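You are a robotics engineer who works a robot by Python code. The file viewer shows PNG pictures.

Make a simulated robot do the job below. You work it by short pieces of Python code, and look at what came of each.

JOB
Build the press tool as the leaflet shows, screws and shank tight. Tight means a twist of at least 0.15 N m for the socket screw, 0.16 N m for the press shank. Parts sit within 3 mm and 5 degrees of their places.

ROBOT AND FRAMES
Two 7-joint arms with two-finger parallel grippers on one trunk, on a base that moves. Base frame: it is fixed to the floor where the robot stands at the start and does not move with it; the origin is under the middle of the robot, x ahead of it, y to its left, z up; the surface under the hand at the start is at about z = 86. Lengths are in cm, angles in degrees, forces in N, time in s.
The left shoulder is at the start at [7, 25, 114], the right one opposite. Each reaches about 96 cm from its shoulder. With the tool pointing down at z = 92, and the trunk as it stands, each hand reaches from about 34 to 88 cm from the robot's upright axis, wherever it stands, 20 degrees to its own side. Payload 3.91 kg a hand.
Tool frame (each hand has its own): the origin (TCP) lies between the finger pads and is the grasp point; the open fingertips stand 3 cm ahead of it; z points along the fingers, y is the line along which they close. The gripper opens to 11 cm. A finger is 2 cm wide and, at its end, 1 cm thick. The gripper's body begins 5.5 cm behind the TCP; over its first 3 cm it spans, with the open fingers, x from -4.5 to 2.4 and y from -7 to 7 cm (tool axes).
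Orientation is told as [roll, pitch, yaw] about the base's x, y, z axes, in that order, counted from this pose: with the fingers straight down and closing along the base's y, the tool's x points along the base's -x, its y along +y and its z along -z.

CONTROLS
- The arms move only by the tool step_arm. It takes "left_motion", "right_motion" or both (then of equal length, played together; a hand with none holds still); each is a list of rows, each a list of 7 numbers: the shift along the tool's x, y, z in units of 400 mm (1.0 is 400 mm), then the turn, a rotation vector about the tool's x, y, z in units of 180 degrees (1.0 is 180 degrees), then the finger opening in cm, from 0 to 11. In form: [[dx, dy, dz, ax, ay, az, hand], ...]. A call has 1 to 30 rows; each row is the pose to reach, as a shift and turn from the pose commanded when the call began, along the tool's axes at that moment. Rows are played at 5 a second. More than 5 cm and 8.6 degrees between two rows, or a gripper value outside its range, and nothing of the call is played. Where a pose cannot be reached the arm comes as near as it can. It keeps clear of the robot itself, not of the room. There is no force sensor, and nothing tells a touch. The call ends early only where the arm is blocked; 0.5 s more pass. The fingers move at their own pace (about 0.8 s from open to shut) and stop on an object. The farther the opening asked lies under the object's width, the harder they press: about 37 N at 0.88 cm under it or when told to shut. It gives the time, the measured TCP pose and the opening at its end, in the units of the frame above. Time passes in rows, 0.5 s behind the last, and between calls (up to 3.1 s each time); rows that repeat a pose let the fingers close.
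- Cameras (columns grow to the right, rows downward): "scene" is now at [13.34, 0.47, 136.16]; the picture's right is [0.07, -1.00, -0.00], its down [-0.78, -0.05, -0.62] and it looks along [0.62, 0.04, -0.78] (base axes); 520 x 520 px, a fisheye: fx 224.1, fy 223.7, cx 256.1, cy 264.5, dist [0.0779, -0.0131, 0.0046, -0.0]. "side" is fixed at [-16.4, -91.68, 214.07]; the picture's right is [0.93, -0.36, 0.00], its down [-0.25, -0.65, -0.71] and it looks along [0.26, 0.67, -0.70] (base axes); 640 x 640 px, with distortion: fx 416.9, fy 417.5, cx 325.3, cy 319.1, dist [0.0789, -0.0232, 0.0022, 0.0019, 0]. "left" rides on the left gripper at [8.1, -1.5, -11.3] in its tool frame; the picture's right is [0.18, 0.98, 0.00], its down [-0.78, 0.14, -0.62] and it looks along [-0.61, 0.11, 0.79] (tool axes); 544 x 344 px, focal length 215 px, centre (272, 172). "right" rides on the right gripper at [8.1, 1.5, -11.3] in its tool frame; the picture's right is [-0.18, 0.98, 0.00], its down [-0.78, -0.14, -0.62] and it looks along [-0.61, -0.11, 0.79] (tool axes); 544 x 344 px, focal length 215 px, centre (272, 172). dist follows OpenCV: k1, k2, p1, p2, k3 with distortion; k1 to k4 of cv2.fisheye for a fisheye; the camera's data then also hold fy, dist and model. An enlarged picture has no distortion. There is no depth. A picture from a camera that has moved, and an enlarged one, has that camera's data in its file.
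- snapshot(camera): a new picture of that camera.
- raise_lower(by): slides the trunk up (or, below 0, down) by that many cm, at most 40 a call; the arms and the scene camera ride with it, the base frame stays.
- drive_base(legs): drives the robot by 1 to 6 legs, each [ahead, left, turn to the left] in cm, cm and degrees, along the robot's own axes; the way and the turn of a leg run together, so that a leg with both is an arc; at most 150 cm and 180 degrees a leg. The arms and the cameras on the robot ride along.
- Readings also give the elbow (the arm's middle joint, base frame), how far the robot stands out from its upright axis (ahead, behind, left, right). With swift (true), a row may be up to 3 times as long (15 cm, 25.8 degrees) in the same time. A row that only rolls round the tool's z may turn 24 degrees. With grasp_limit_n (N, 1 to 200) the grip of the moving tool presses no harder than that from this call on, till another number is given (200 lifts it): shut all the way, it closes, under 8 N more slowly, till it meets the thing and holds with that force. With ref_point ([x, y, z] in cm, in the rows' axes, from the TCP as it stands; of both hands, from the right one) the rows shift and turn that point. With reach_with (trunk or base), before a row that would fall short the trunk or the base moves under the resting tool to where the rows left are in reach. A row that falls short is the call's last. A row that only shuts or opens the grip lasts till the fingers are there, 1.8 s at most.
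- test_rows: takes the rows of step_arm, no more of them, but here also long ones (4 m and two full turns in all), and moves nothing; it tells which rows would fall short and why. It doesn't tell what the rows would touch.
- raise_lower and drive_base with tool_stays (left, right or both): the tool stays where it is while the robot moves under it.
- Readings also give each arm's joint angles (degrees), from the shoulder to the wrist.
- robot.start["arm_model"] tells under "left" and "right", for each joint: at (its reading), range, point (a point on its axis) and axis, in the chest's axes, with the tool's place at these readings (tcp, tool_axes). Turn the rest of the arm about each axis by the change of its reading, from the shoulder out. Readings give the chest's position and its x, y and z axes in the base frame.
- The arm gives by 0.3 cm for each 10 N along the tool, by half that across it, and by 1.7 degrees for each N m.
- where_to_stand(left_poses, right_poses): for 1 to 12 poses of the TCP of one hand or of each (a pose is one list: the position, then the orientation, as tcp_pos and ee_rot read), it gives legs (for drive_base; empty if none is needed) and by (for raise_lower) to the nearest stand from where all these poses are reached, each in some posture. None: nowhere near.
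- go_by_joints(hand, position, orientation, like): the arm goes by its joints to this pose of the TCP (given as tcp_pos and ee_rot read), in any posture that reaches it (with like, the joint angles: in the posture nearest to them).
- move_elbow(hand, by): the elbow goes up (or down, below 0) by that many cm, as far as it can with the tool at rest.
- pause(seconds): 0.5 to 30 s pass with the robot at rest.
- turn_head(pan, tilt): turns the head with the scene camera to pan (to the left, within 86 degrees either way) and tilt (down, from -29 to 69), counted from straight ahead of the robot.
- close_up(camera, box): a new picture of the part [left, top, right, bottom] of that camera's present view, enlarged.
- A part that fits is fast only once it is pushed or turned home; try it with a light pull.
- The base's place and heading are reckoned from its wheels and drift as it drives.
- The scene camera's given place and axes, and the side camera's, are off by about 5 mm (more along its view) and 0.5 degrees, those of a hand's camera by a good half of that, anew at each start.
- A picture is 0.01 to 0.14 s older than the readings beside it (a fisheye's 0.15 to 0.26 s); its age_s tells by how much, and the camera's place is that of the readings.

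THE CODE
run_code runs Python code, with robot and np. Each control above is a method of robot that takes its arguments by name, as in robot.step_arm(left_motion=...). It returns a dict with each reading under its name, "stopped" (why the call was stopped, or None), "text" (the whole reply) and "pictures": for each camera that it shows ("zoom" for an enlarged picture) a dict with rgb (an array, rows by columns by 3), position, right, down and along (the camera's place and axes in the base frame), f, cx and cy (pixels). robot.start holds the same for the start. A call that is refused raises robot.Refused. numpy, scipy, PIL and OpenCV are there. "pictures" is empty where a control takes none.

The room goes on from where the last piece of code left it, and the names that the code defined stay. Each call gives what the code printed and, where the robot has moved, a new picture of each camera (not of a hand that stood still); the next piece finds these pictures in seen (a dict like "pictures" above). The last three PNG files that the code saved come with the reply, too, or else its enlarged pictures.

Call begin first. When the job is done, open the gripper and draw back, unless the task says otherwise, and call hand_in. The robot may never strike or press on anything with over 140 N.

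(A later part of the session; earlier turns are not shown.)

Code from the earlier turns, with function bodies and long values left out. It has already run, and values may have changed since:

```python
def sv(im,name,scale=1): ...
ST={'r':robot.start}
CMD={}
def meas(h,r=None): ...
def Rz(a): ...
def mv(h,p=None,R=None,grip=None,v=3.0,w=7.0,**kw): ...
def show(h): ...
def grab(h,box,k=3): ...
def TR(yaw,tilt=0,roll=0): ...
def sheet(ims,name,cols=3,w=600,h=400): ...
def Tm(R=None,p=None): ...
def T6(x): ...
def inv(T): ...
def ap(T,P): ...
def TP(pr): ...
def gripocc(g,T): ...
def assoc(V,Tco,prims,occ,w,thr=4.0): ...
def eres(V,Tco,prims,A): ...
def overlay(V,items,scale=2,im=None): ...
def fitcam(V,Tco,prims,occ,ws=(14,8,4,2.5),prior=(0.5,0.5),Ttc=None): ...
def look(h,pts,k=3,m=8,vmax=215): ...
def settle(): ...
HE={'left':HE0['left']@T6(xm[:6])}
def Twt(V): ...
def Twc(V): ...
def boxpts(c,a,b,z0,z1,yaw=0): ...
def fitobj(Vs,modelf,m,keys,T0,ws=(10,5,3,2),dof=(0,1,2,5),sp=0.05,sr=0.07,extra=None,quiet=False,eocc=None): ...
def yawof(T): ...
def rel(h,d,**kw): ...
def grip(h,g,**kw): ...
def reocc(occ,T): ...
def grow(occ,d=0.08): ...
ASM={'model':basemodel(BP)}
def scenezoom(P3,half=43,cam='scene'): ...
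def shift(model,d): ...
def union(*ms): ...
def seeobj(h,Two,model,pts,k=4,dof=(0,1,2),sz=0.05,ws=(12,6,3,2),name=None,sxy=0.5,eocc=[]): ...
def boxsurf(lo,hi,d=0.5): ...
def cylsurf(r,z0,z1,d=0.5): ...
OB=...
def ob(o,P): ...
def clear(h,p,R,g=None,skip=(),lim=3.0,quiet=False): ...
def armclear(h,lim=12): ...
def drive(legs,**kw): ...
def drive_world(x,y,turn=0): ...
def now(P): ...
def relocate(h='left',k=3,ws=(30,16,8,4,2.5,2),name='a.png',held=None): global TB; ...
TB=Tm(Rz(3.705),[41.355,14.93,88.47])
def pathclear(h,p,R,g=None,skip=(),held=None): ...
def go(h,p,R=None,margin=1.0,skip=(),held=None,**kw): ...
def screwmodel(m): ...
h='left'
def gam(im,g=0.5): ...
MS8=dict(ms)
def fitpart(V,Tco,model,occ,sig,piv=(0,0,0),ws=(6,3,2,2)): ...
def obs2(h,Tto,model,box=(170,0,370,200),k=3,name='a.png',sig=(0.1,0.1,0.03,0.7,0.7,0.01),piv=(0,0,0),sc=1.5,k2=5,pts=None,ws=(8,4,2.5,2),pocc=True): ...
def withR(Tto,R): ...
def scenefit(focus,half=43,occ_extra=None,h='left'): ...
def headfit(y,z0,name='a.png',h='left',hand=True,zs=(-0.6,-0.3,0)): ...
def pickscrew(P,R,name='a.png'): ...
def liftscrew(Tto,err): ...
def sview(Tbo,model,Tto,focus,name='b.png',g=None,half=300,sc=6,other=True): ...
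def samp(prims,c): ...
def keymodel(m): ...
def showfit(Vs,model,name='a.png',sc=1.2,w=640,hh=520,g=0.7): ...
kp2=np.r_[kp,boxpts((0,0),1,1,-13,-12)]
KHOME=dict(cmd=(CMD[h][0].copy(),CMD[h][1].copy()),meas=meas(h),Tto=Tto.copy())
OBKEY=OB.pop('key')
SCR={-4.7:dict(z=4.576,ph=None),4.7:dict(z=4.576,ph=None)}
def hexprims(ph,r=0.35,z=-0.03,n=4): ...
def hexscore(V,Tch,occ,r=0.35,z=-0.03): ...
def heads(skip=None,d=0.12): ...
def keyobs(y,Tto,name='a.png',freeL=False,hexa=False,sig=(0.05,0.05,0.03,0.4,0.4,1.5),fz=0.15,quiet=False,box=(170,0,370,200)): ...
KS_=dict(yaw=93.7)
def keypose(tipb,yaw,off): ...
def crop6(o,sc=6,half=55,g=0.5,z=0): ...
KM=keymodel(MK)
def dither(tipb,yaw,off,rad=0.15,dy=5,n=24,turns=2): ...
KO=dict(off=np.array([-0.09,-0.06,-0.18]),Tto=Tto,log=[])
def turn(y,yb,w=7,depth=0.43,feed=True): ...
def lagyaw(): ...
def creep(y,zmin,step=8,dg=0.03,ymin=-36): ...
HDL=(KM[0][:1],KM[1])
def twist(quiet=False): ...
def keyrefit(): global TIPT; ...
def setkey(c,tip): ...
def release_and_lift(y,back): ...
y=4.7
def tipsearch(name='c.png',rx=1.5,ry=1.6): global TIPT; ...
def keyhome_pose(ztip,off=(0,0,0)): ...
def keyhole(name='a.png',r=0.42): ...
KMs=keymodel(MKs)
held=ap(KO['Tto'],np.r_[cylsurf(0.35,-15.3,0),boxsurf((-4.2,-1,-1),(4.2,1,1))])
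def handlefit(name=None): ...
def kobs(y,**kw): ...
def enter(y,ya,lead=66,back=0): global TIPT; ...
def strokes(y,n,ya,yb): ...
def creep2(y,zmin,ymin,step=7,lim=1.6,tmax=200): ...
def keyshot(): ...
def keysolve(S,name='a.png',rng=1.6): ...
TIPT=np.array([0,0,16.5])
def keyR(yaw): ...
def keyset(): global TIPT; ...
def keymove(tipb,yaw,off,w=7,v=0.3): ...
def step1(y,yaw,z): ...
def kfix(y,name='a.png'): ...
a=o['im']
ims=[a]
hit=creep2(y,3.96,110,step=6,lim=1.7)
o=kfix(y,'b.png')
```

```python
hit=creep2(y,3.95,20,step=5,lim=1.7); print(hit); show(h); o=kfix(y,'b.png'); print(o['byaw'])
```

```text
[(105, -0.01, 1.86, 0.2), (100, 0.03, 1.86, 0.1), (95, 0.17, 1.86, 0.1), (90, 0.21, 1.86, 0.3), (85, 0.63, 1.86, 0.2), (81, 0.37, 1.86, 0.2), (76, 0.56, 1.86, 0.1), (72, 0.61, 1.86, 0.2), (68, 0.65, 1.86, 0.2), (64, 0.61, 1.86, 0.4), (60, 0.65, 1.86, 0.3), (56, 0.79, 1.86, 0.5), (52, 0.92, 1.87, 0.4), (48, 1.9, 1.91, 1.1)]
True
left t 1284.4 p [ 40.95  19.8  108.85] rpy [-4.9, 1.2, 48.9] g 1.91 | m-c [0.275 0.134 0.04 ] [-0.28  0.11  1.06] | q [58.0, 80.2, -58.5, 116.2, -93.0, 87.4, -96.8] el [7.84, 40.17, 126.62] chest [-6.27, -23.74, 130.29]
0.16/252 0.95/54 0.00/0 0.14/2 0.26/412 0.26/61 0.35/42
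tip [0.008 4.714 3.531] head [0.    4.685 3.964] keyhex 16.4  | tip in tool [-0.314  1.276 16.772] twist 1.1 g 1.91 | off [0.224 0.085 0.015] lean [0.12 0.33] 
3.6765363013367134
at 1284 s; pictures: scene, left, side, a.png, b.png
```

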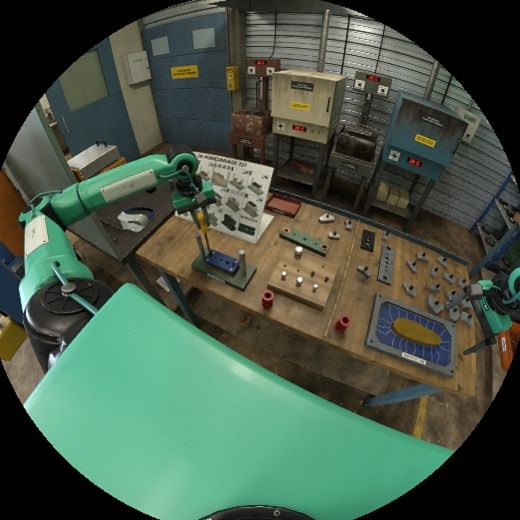

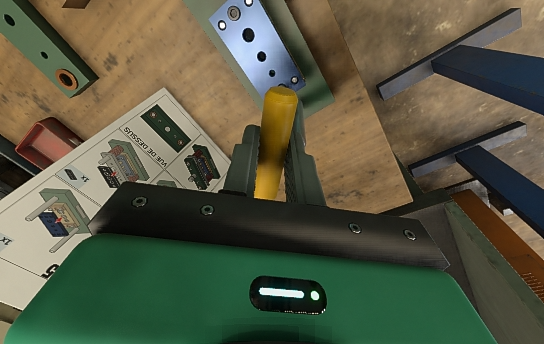

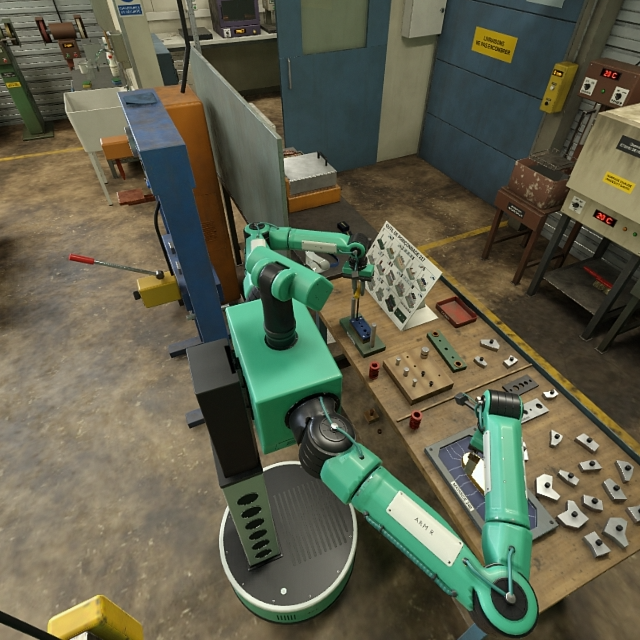

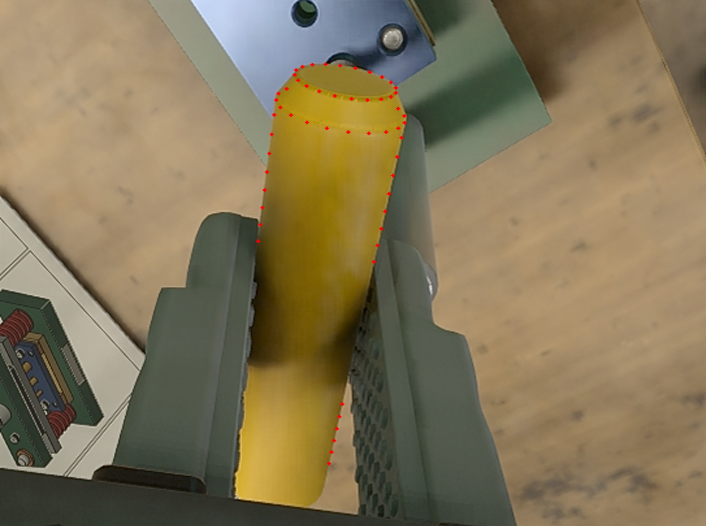

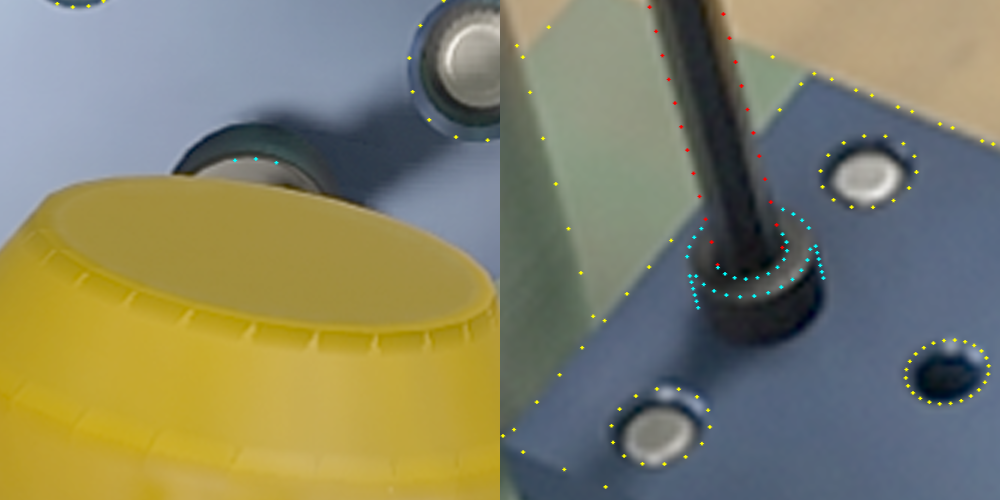

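```python
def freekey(y,yaw,name='a.png'):
    """the key standing free in the socket: its pose in the base frame and in the tool"""
    V=grab(h,(200,50,350,205),3); Tbk=Tm(Rz(yaw-yawof(TB)),[*SCR[y]['c'],SCR[y]['z']-0.44+15.33]); bm=ASM['model']
    Tcb,e2,n2,_=fitcam(V,inv(Twc(V))@TB,bm[0],bm[1]+heads()+grow(reocc(KM[1],inv(Tbk)),0.8),ws=(8,4,2),prior=(0.3,0.05),Ttc=HE[h]); best=None
    for a in(-1.7,0,1.7):
        for b in (-1.7,0,1.7):
            Tcp,e,n,x=fitpart(V,Tcb@Tbk@Tm(p=[0,0,-15.33])@T6([0,0,0,a,b,0])@Tm(p=[0,0,15.33]),HDL,[],(0.02,0.02,0.05,3,3,5),piv=(0,0,-15.33),ws=(14,8,4,2))
            A=assoc(V,Tcp,HDL[0],HDL[1]+gripocc(V['g'],HE[h]@Tcp),2,3); sc=(np.exp(-(eres(V,Tcp,HDL[0],A)/0.6)**2)*A['wt']).sum()
            if best is None or sc>best[0]: best=(sc,Tcp)
    Tcp=best[1]; Tbk=inv(Tcb)@Tcp; Tt=HE[h]@Tcp; ky=np.degrees(np.arctan2(Tbk[1,0],Tbk[0,0]))+yawof(TB); ky=yaw+(ky-yaw+180)%360-180
    print('score %.0f'%best[0],'handle in base',Tbk[:3,3],'yaw %.1f'%ky,'lean',(Tbk[:2,2]*57.3).round(2),'in tool',Tt[:3,3],'tip in tool',ap(Tt,[0,0,-15.33]))
    if name: sv(overlay(dict(V,rgb=gam(V['rgb'],0.7)),[(Tcp,KM[0],KM[1]+gripocc(V['g'],Tt))],1.7),name)
    return Tbk,Tt,ky
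keymove([*SCR[y]['c'],3.55],54.5,KO['off'],w=2.5); twist()
print(grip(h,4.5)); SCR[y]['z']=3.97
p=ap(TB,[*SCR[y]['c'],3.53+15.33])-KO['off']; mv(h,p+[0,0,0.6],TR(54.5),v=0.3,w=2); settle(); KS_['yaw']=54.5
Tbk,Tt,ky=freekey(y,54.5)
```

```text
yaw 54 twist 0.49 (0.31/54) [-0.    -0.006  1.362] g 1.82 lag -0.43
4.47
score 51 handle in base [-0.244  4.263 18.862] yaw 55.7 lean [-0.96 -1.59] in tool [ 0.616 -0.121  0.665] tip in tool [ 0.079 -0.046 15.985]
at 1289 s; pictures: scene, left, side, a.png
```

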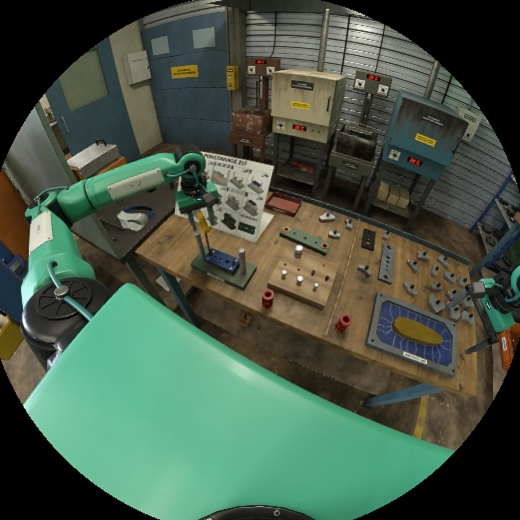

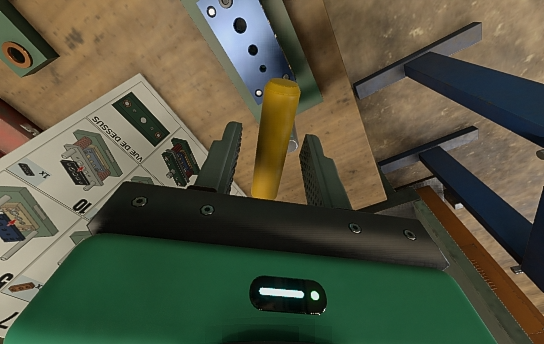

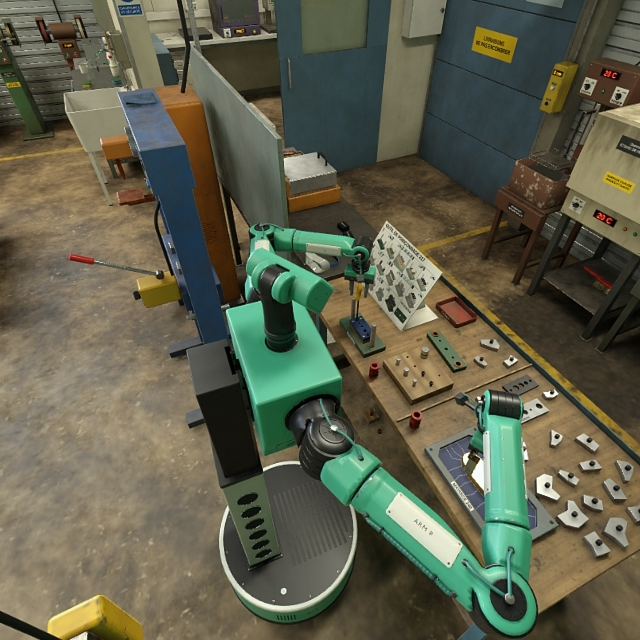

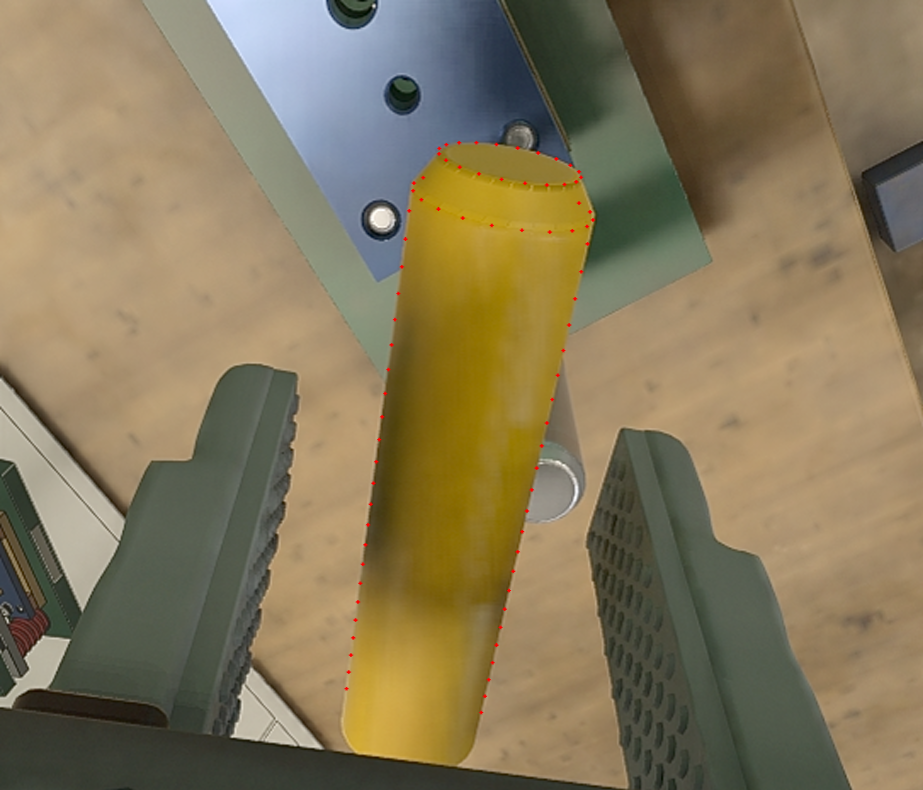

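```python
RK0=np.diag([-1.,1,-1])
def regrip(y,Tt,ky,zin=0.0):
    """line the tool up with the free key, close, and bring the key upright"""
    T=TP(CMD[h])@Tt@inv(Tm(RK0,[0,0,zin])); mv(h,T[:3,3],T[:3,:3],v=0.8,w=3); settle()
    Tbk,Tt,ky=freekey(y,ky,name=None)
    if np.linalg.norm(Tt[:2,3])>0.2:
        T=TP(CMD[h])@Tt@inv(Tm(RK0,[0,0,zin])); mv(h,T[:3,3],T[:3,:3],v=0.4,w=3); settle(); Tbk,Tt,ky=freekey(y,ky,name=None)
    g=grip(h,0); tip=ap(Tt,[0,0,-15.33]); c=Tt[:3,3].copy(); c[1]=-0.02
    setkey(c,tip); keyset(); KS_['yaw']=ky
    KO['off']=ap(TB,[*SCR[y]['c'],SCR[y]['z']-0.44])-(CMD[h][0]+CMD[h][1]@TIPT); print('g',g,'off',KO['off'])
    keymove([*SCR[y]['c'],SCR[y]['z']-0.44],ky,KO['off'],w=1.5)
def extract(y):
    z=SCR[y]['z']; z0=handlefit()[2,3]
    for dz in (-0.1,0.4,1.5):
        keymove([*SCR[y]['c'],z+dz],KS_['yaw'],KO['off'],v=0.12 if dz<1 else 0.3); T=handlefit(); print(dz,'handle',T[:3,3],'m-c',meas(h)[0]-CMD[h][0],'g',ST['r'][h+'_grip_width'])
        if T[2,3]-z0>0.25: print('KEY STAYS BEHIND'); return False
    return True
regrip(y,Tt,ky-1.5); ok=extract(y)
if ok: o=kobs(y,hexa=True); keyset()
```

```text
score 49 handle in base [-0.267  4.224 18.871] yaw 55.7 lean [-1.05 -1.74] in tool [-0.09   0.017 -0.025] tip in tool [-0.123  0.028 15.305]
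g 1.87 off [0.199 0.022 0.068]
-0.1 handle [-0.089 -0.027 -0.044] m-c [0.275 0.093 0.113] g 1.87
0.4 handle [-0.086 -0.027 -0.045] m-c [ 0.275  0.103 -0.027] g 1.87
1.5 handle [-0.093 -0.022 -0.017] m-c [ 0.175 -0.017  0.133] g 1.87
tip [-0.022  4.709  5.519] head [0.022 4.678 3.929] keyhex 21.9 hex 56.8/59/0.10 | tip in tool [-0.091  0.014 15.309] twist -0.1 g 1.87 | off [0.17  0.075 0.121] lean [0.01 0.16]
at 1298 s; pictures: scene, left, side, a.png
```

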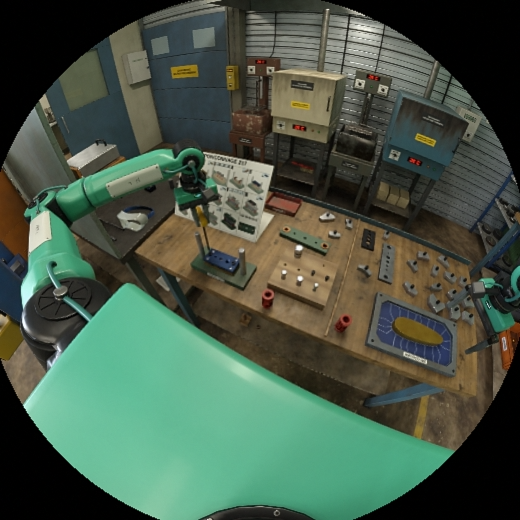

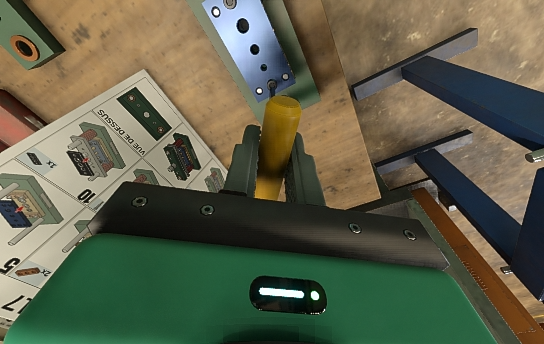

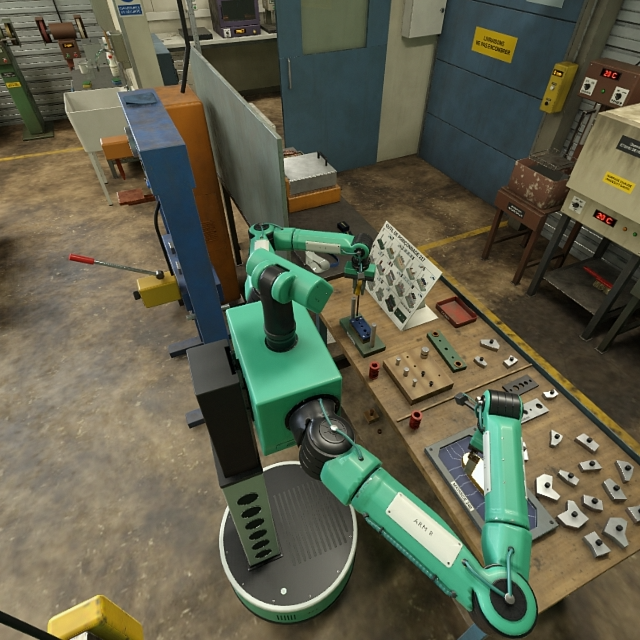

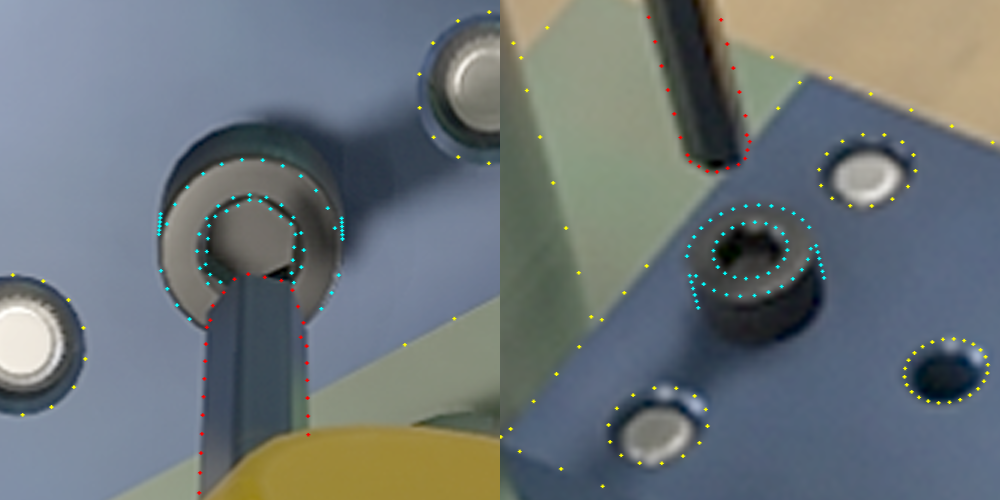

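```python
TBold=Tm(Rz(3.705),[41.355,14.93,88.47]); KH=ap(TB@inv(TBold),np.array([58.29,-16.55,89.45])); KHS=ap(ST['drift'],KH); print(KH)
def keyreturn1():
    global held
    held=ap(KO['Tto'],np.r_[cylsurf(0.35,-15.3,0),boxsurf((-4.2,-1,-1),(4.2,1,1))])
    c=CMD[h][0]; zs=max(119.5,c[2]); go(h,[c[0],c[1],zs],held=held,v=1.5,skip=('base',))
    p,R=keyhome_pose(3.0); go(h,[48,4,zs],R,held=held); go(h,[p[0],p[1],119.5],R,held=held); go(h,p,R,held=held,v=1.5); settle(); show(h); armclear(h)
    tip=keyhole(); O=[tip-[0,0,3.0]]
    for z in (1.2,0.4,0.3):
        o_=np.average(O,0,np.arange(1,len(O)+1)); p,R=keyhome_pose(z,o_); mv(h,p,R,v=0.3); settle(); tip=keyhole(); O.append(tip-[0,0,z]+o_)
        if z<1 and np.hypot(*tip[:2])<0.06: break
    return np.average(O,0,np.arange(1,len(O)+1)**2)
o_=keyreturn1(); print(o_)
```

```text
[ 58.28  -16.476  89.45 ]
left t 1307.9 p [ 58.56 -16.37 107.75] rpy [-0.2, 0.0, 93.8] g 1.87 | m-c [ 0.296  0.194 -0.009] [ 0.02 -0.06  0.04] | q [84.5, 22.5, -85.2, 83.0, -95.7, 91.7, -26.1] el [37.9, 14.52, 125.84] chest [-6.26, -23.94, 129.39]
arm clear []
0.16/25 0.48/45 tip-hole [0.267 0.057 3.028] slip [0.003 0.002] hole shift [-0.031  0.145] m-c [ 0.296  0.194 -0.009]
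0.23/27 0.49/33 tip-hole [0.141 0.011 1.201] slip [0.001 0.028] hole shift [-0.002  0.019] m-c [0.404 0.02  0.019]
0.31/26 0.40/26 tip-hole [-0.052 -0.101  0.494] slip [0.007 0.02 ] hole shift [-0.073  0.022] m-c [0.198 0.028 0.17 ]
0.31/28 0.41/28 tip-hole [-0.139  0.03   0.148] slip [0.008 0.023] hole shift [-0.027 -0.018] m-c [ 0.172  0.057 -0.064]
[0.261 0.023 0.001]
at 1313 s; pictures: scene, left, side, a.png
```

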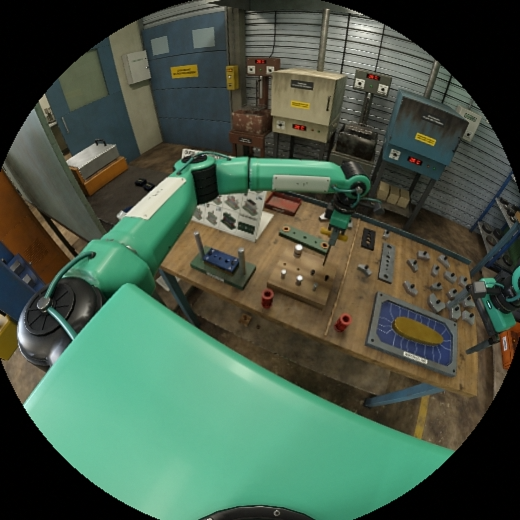

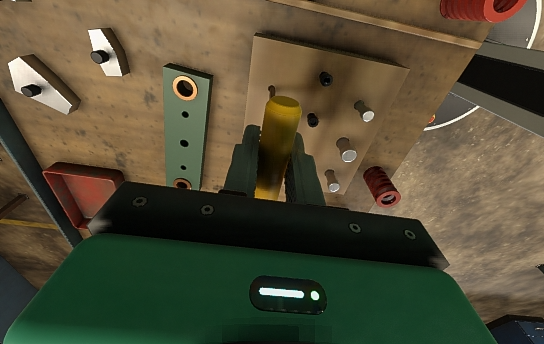

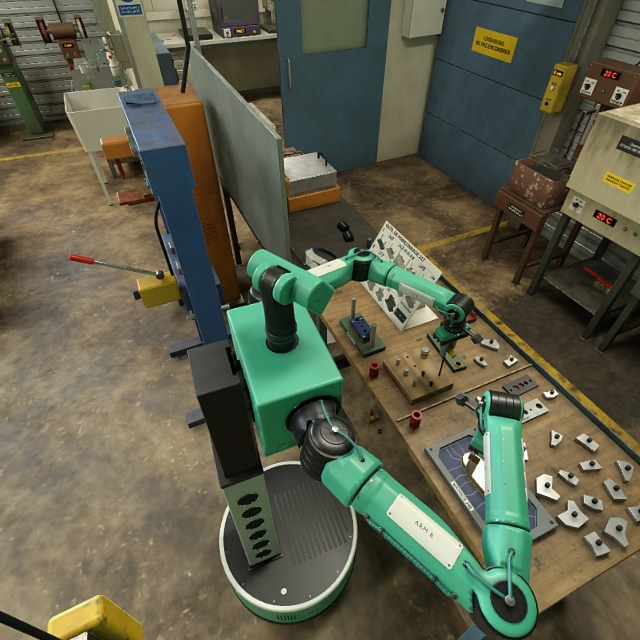

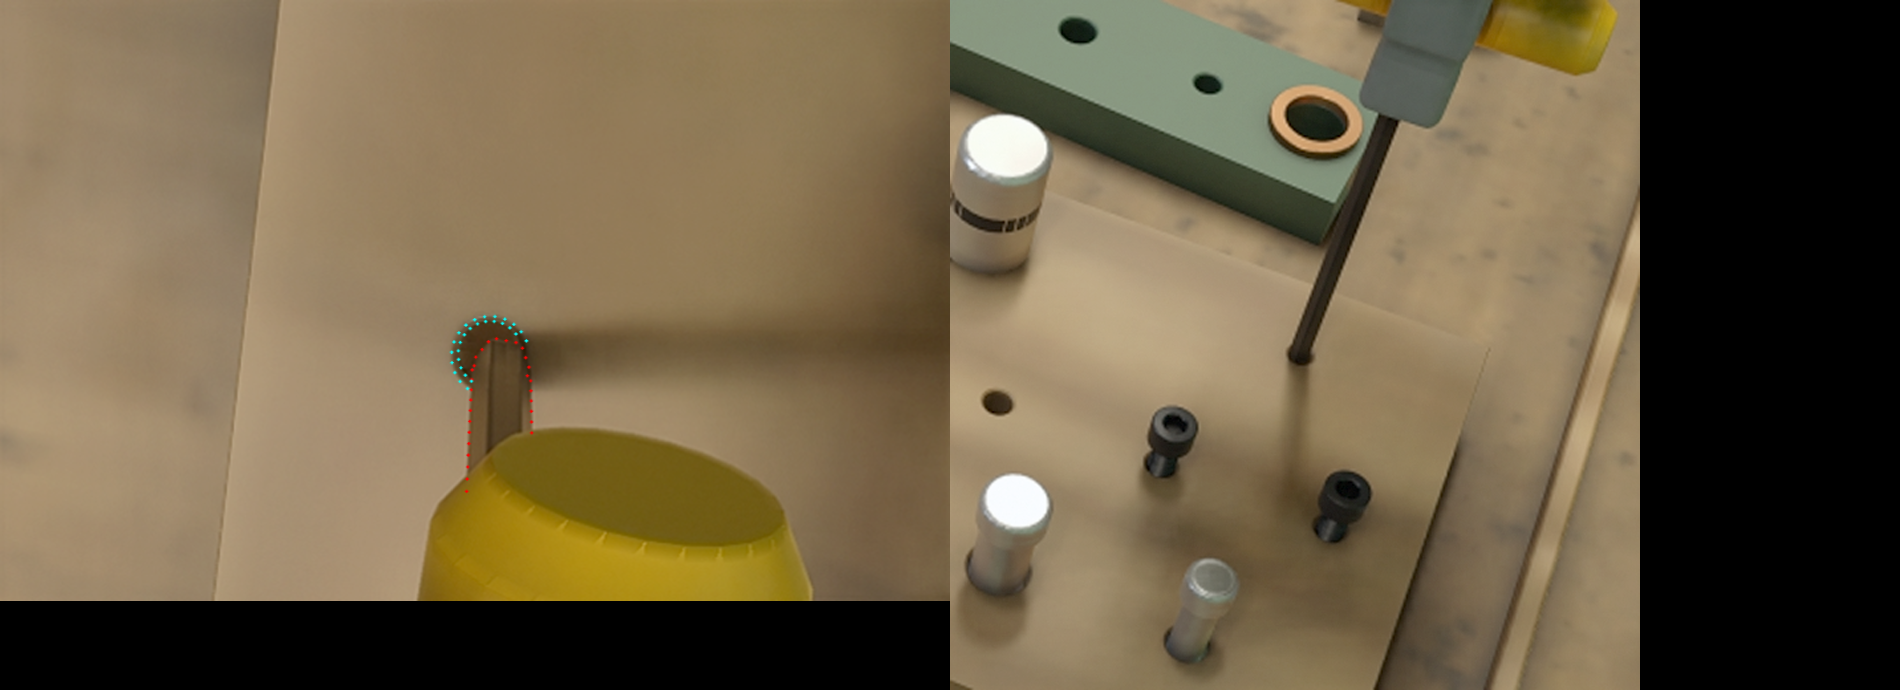

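```python
def keyreturn2(o_):
    for z in (0.2,-0.3,-0.9,-1.6,-2.2):
        p,R=keyhome_pose(z,o_); mv(h,p,R,v=0.15); settle(); d=meas(h)[0]-CMD[h][0]
        if z>-0.5:
            tip=keyhole()
            if z>0: o_=o_+np.r_[tip[:2]*0.5,0]
            elif tip[2]>-0.08: print('NOT IN'); return False
        else: print(z,d)
        if d[2]-o_[2]>0.3: print('held'); break
    if z>-1.5: return False
    print(grip(h,4.0)); rel(h,[0,0,6],v=1.0); settle(); OB['key']=OBKEY
    W=scenezoom(KH+[0,0,7],half=40); sv(gam(W['rgb'],0.7),'b.png',1.5); return True
print(keyreturn2(o_))
Tto=seeobj(h,Tm(Rz(93.7),KH+[0,0,12.72]),KMs,kp2,3,(0,1,2,5),name='c.png',sz=0.3)
```

```text
0.34/25 0.40/28 tip-hole [-0.062 -0.042  0.28 ] slip [0.011 0.027] hole shift [-0.023  0.03 ] m-c [0.167 0.006 0.012]
0.23/18 0.49/8 tip-hole [ 0.048 -0.195 -0.207] slip [-0.022  0.189] hole shift [-0.021  0.018] m-c [ 0.216 -0.034  0.162]
-0.9 [ 0.206 -0.184  0.162]
-1.6 [0.376 0.046 0.162]
-2.2 [ 0.166 -0.044  0.212]
3.96
True
see: med 0.20 n 101 shift [-0.202  0.008  0.051  0.111]
at 1325 s; pictures: scene, left, side, a.png, b.png, c.png
```

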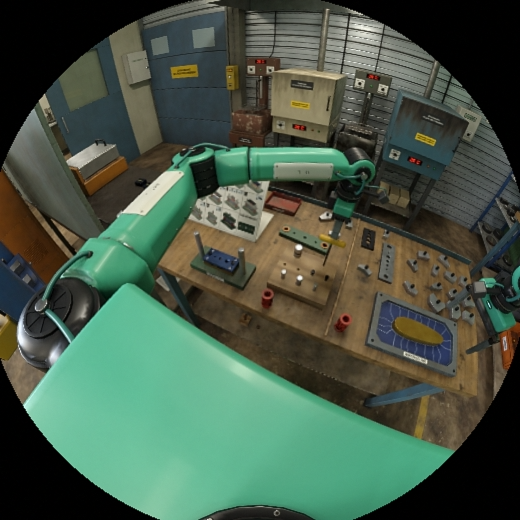

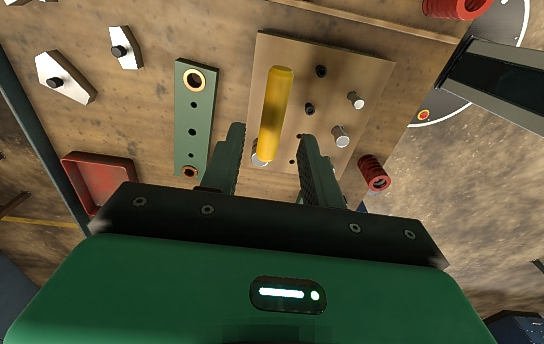

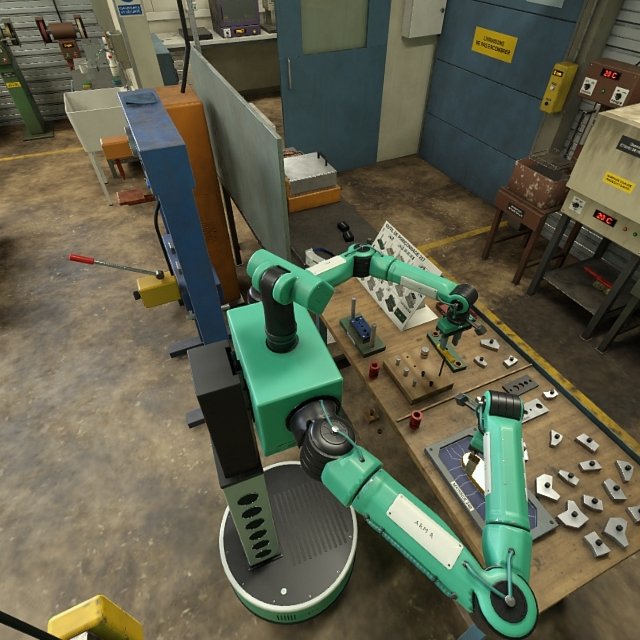

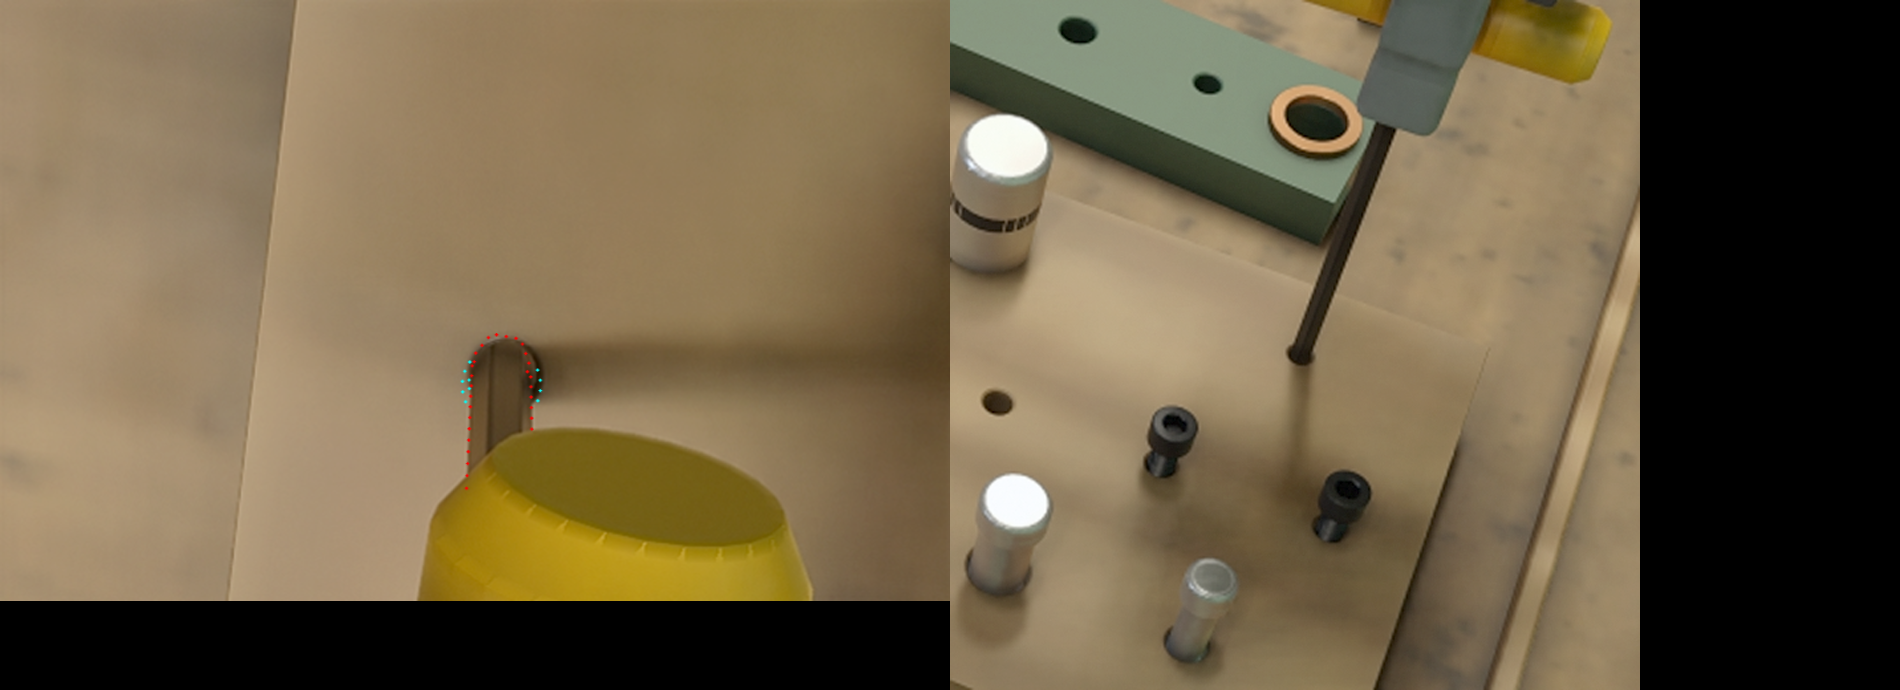

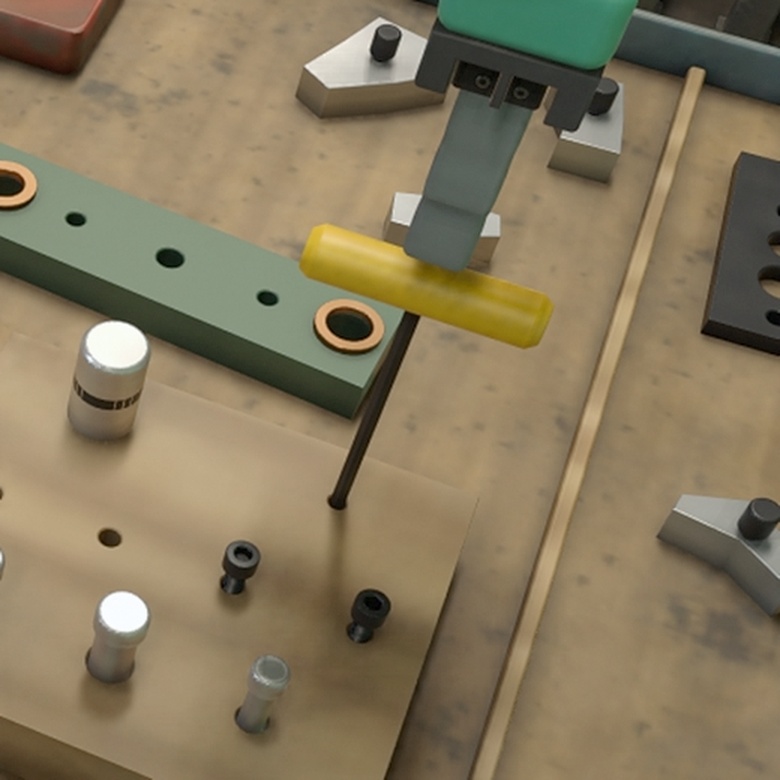

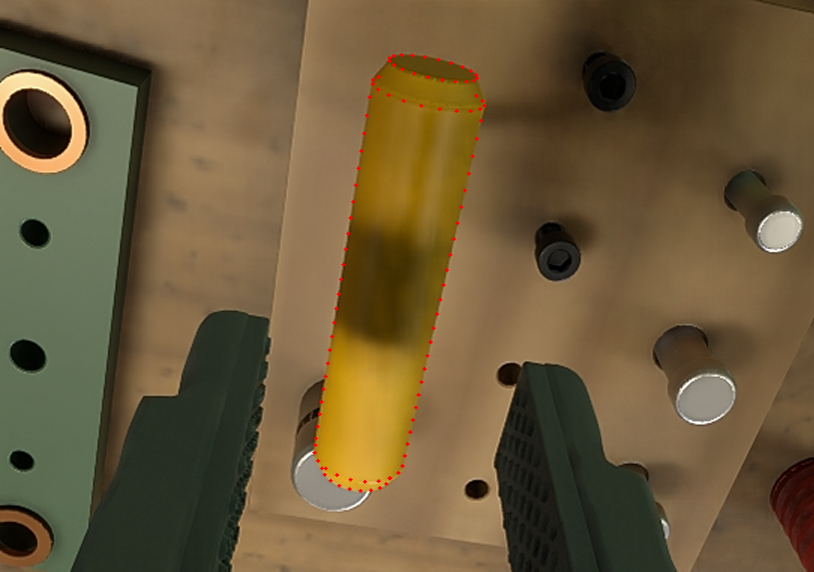

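```python
KHOME['T']=Twt(ST['V'])@Tto; print(KHOME['T'][:3,3])
ASM['m5']=ASM['model']
HM0=screwmodel(dict(MS8,L=0.3,tip=0)); HM0=(HM0[0][:4],HM0[1][:1])
ASM['model']=union(ASM['m5'],shift(HM0,[0.01,-4.71,4.0]),shift(HM0,[0.01,4.69,4.0])) if union.__code__.co_flags&4 else union(union(ASM['m5'],shift(HM0,[0.01,-4.71,4.0])),shift(HM0,[0.01,4.69,4.0]))
ASM['m6']=ASM['model']; SCR0=dict(SCR)
S1=now(np.array([36.5,-6,92.7])); sp=boxpts(S1,2.5,2.5,86,93.5)
go(h,[58.3,-16.5,111],grip=6); go(h,[42,-6,108],TR(150,-10)); go(h,[37.5,-6,99.5],TR(183.5,-10)); settle(); show(h); armclear(h); A1=look(h,sp,4)
go(h,[36.5,-7,99.5],TR(93.7,-10)); settle(); A2=look(h,sp,4)
go(h,[36.5,-6.5,98.5],TR(93.7,10)); settle(); A3=look(h,sp,4); show(h); armclear(h)
sheet([gam(a['rgb'],0.7) for a in (A1,A2,A3)],'a.png',3,660,600)
```

```text
[ 58.286 -16.678 102.221]
left t 1331.1 p [37.82 -5.97 99.51] rpy [0.0, -9.9, -176.6] g 5.95 | m-c [0.32 0.03 0.01] [ 0.01 -0.1  -0.1 ] | q [72.4, 46.6, -87.5, 119.1, -96.0, 89.3, 75.6] el [27.9, 28.83, 120.91] chest [-6.18, -23.8, 129.6]
arm clear []
left t 1337.3 p [36.72 -6.32 98.36] rpy [0.0, 10.0, 93.5] g 5.95 | m-c [ 0.22  0.18 -0.14] [-0.  -0.  -0.2] | q [72.4, 52.8, -91.9, 126.5, -106.2, 74.0, -12.0] el [24.7, 31.84, 121.82] chest [-6.24, -23.92, 129.94]
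arm clear []
at 1337 s; pictures: scene, left, side, a.png
```

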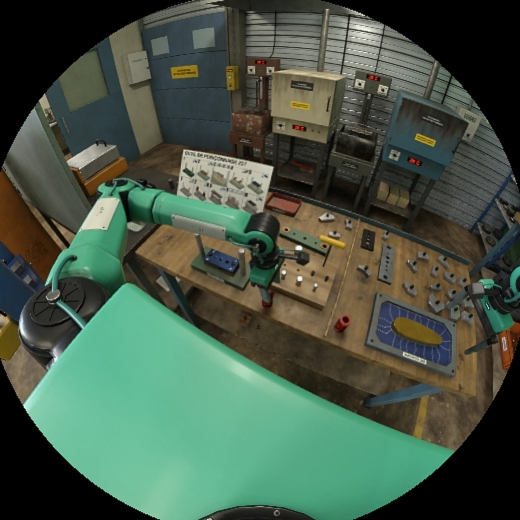

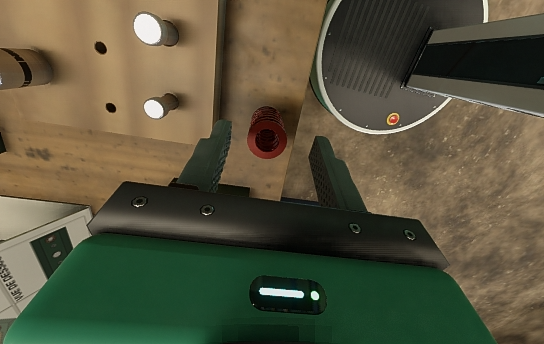

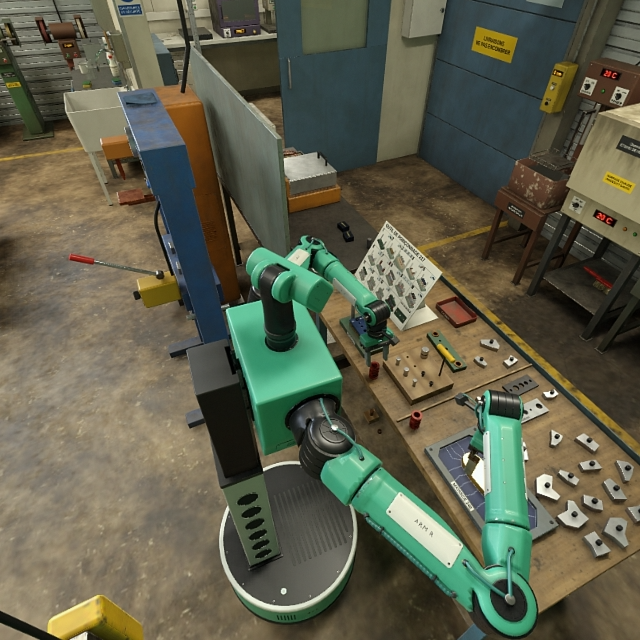

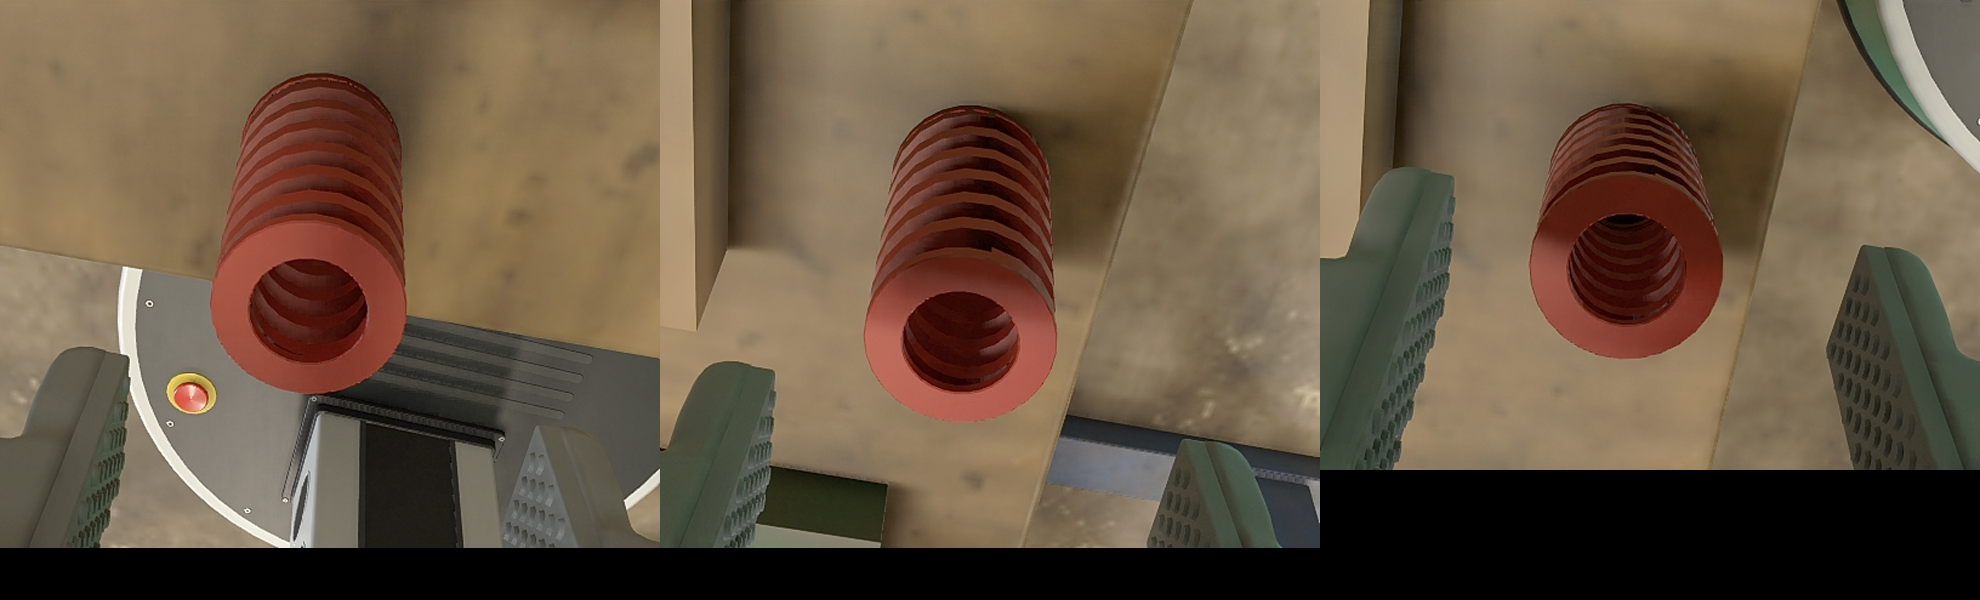

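```python
def springmodel(m):
    return [('c',(0,0,0),m['r'],40),('c',(0,0,0),m['ri'],30),('s',(0,0),m['rs'],-m['h']+0.1,-0.3,20),('c',(0,0,-m['h']),m['r'],20,'near')],[('y',(0,0),m['rs']-0.06,-m['h']+0.02,-0.03)]
def px(V,u,v,W=660): s=V['rgb'].shape[1]/W; return np.array([u*s,v*s])
cs=[(A1,px(A1,308,309)),(A2,px(A2,960-660,341)),(A3,px(A3,1627-1320,269))]
def raysolve(cs):
    A=np.zeros((3,3)); b=np.zeros(3)
    for V,uv in cs:
        T=Twc(V); d=T[:3,:3]@np.r_[(uv-[V['cx'],V['cy']])/V['f'],1]; d/=np.linalg.norm(d); M=np.eye(3)-np.outer(d,d); A+=M; b+=M@T[:3,3]
    return np.linalg.solve(A,b)
P=raysolve(cs); print(P)
MSP=dict(r=1.75,ri=1.08,rs=1.75,h=P[2]-86.0)
MSP,Tsp=fitobj([A1,A2,A3],springmodel,MSP,['r','ri','rs','h'],Tm(p=P),ws=(14,8,5,3,2),dof=(0,1,2))
showfit([A1,A2,A3],springmodel(MSP),w=660,hh=560)
```

```text
[36.818 -5.538 92.149]
med 0.20 n [130, 130, 130] pose [36.816 -5.543 92.275  0.     0.     0.   ] {'r': 1.806, 'ri': 1.088, 'rs': 1.794, 'h': 6.376}
at 1337 s; pictures: a.png
```

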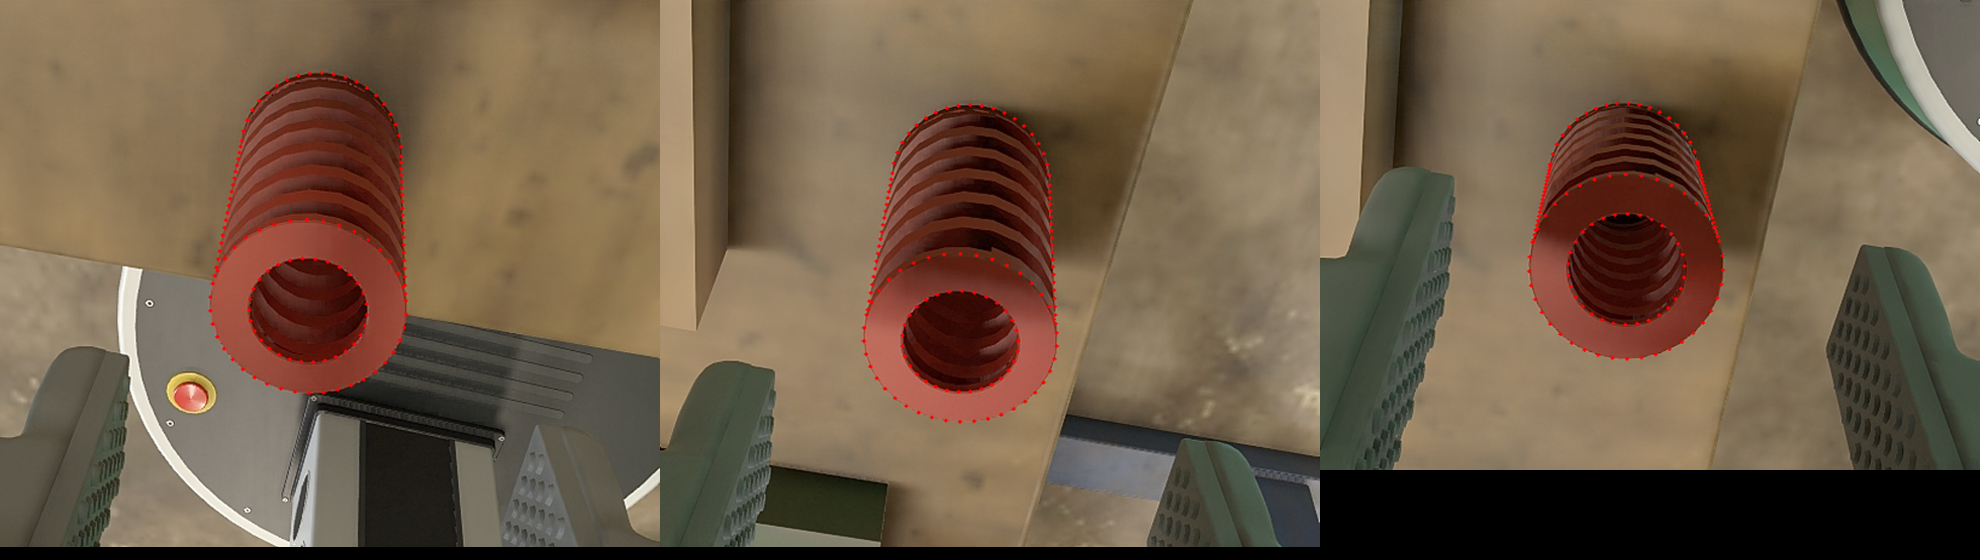

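```python
S2=now(np.array([40.2,-30.0,92.3])); sp=boxpts(S2,2.8,2.8,86,93.0)
go(h,[36.5,-6.5,104],TR(93.7,0)); go(h,[40.2,-30.5,104],TR(93.7,-8)); armclear(h); go(h,[40.2,-30.5,99.5]); settle(); show(h); armclear(h); B1=look(h,sp,4)
go(h,[41.2,-30,99.5],TR(170,-8)); settle(); B2=look(h,sp,4); show(h)
def redtop(V):
    im=V['rgb'].astype(int); m=((im[...,0]>im[...,1]*1.9)&(im[...,0]>60)).astype(np.uint8); ys,xs=np.nonzero(m); w=xs.max()-xs.min(); return np.array([xs[ys>ys.max()-w*0.8].mean(),ys.max()-w*0.46])
P=raysolve([(B1,redtop(B1)),(B2,redtop(B2))]); print(P); P[2]=92.28
m2,Tsp2=fitobj([B1,B2],springmodel,MSP,['r','ri','rs','h'],Tm(p=P),ws=(20,14,8,5,3,2),dof=(0,1,2))
showfit([B1,B2],springmodel(m2),w=660,hh=560)
```

```text
arm clear []
left t 1342.9 p [ 40.15 -30.51  99.51] rpy [0.2, -8.0, 93.6] g 5.95 | m-c [-0.05 -0.01  0.01] [-0.01  0.2  -0.07] | q [78.8, 6.7, -95.0, 97.8, -101.0, 93.2, 5.6] el [39.08, 3.86, 121.65] chest [-6.21, -23.96, 129.81]
arm clear []
left t 1347.1 p [ 41.29 -30.06  99.55] rpy [0.1, -8.0, 170.0] g 5.95 | m-c [ 0.09 -0.06  0.05] [-0.1   0.02  0.01] | q [73.3, 10.2, -87.6, 95.7, -98.9, 92.9, 75.1] el [38.4, 6.39, 118.45] chest [-6.14, -23.91, 129.83]
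[ 40.583 -29.774  92.   ]
med 0.24 n [130, 130] pose [ 40.588 -29.725  92.374   0.      0.      0.   ] {'r': 1.796, 'ri': 1.086, 'rs': 1.748, 'h': 6.331}
at 1347 s; pictures: scene, left, side, a.png
```

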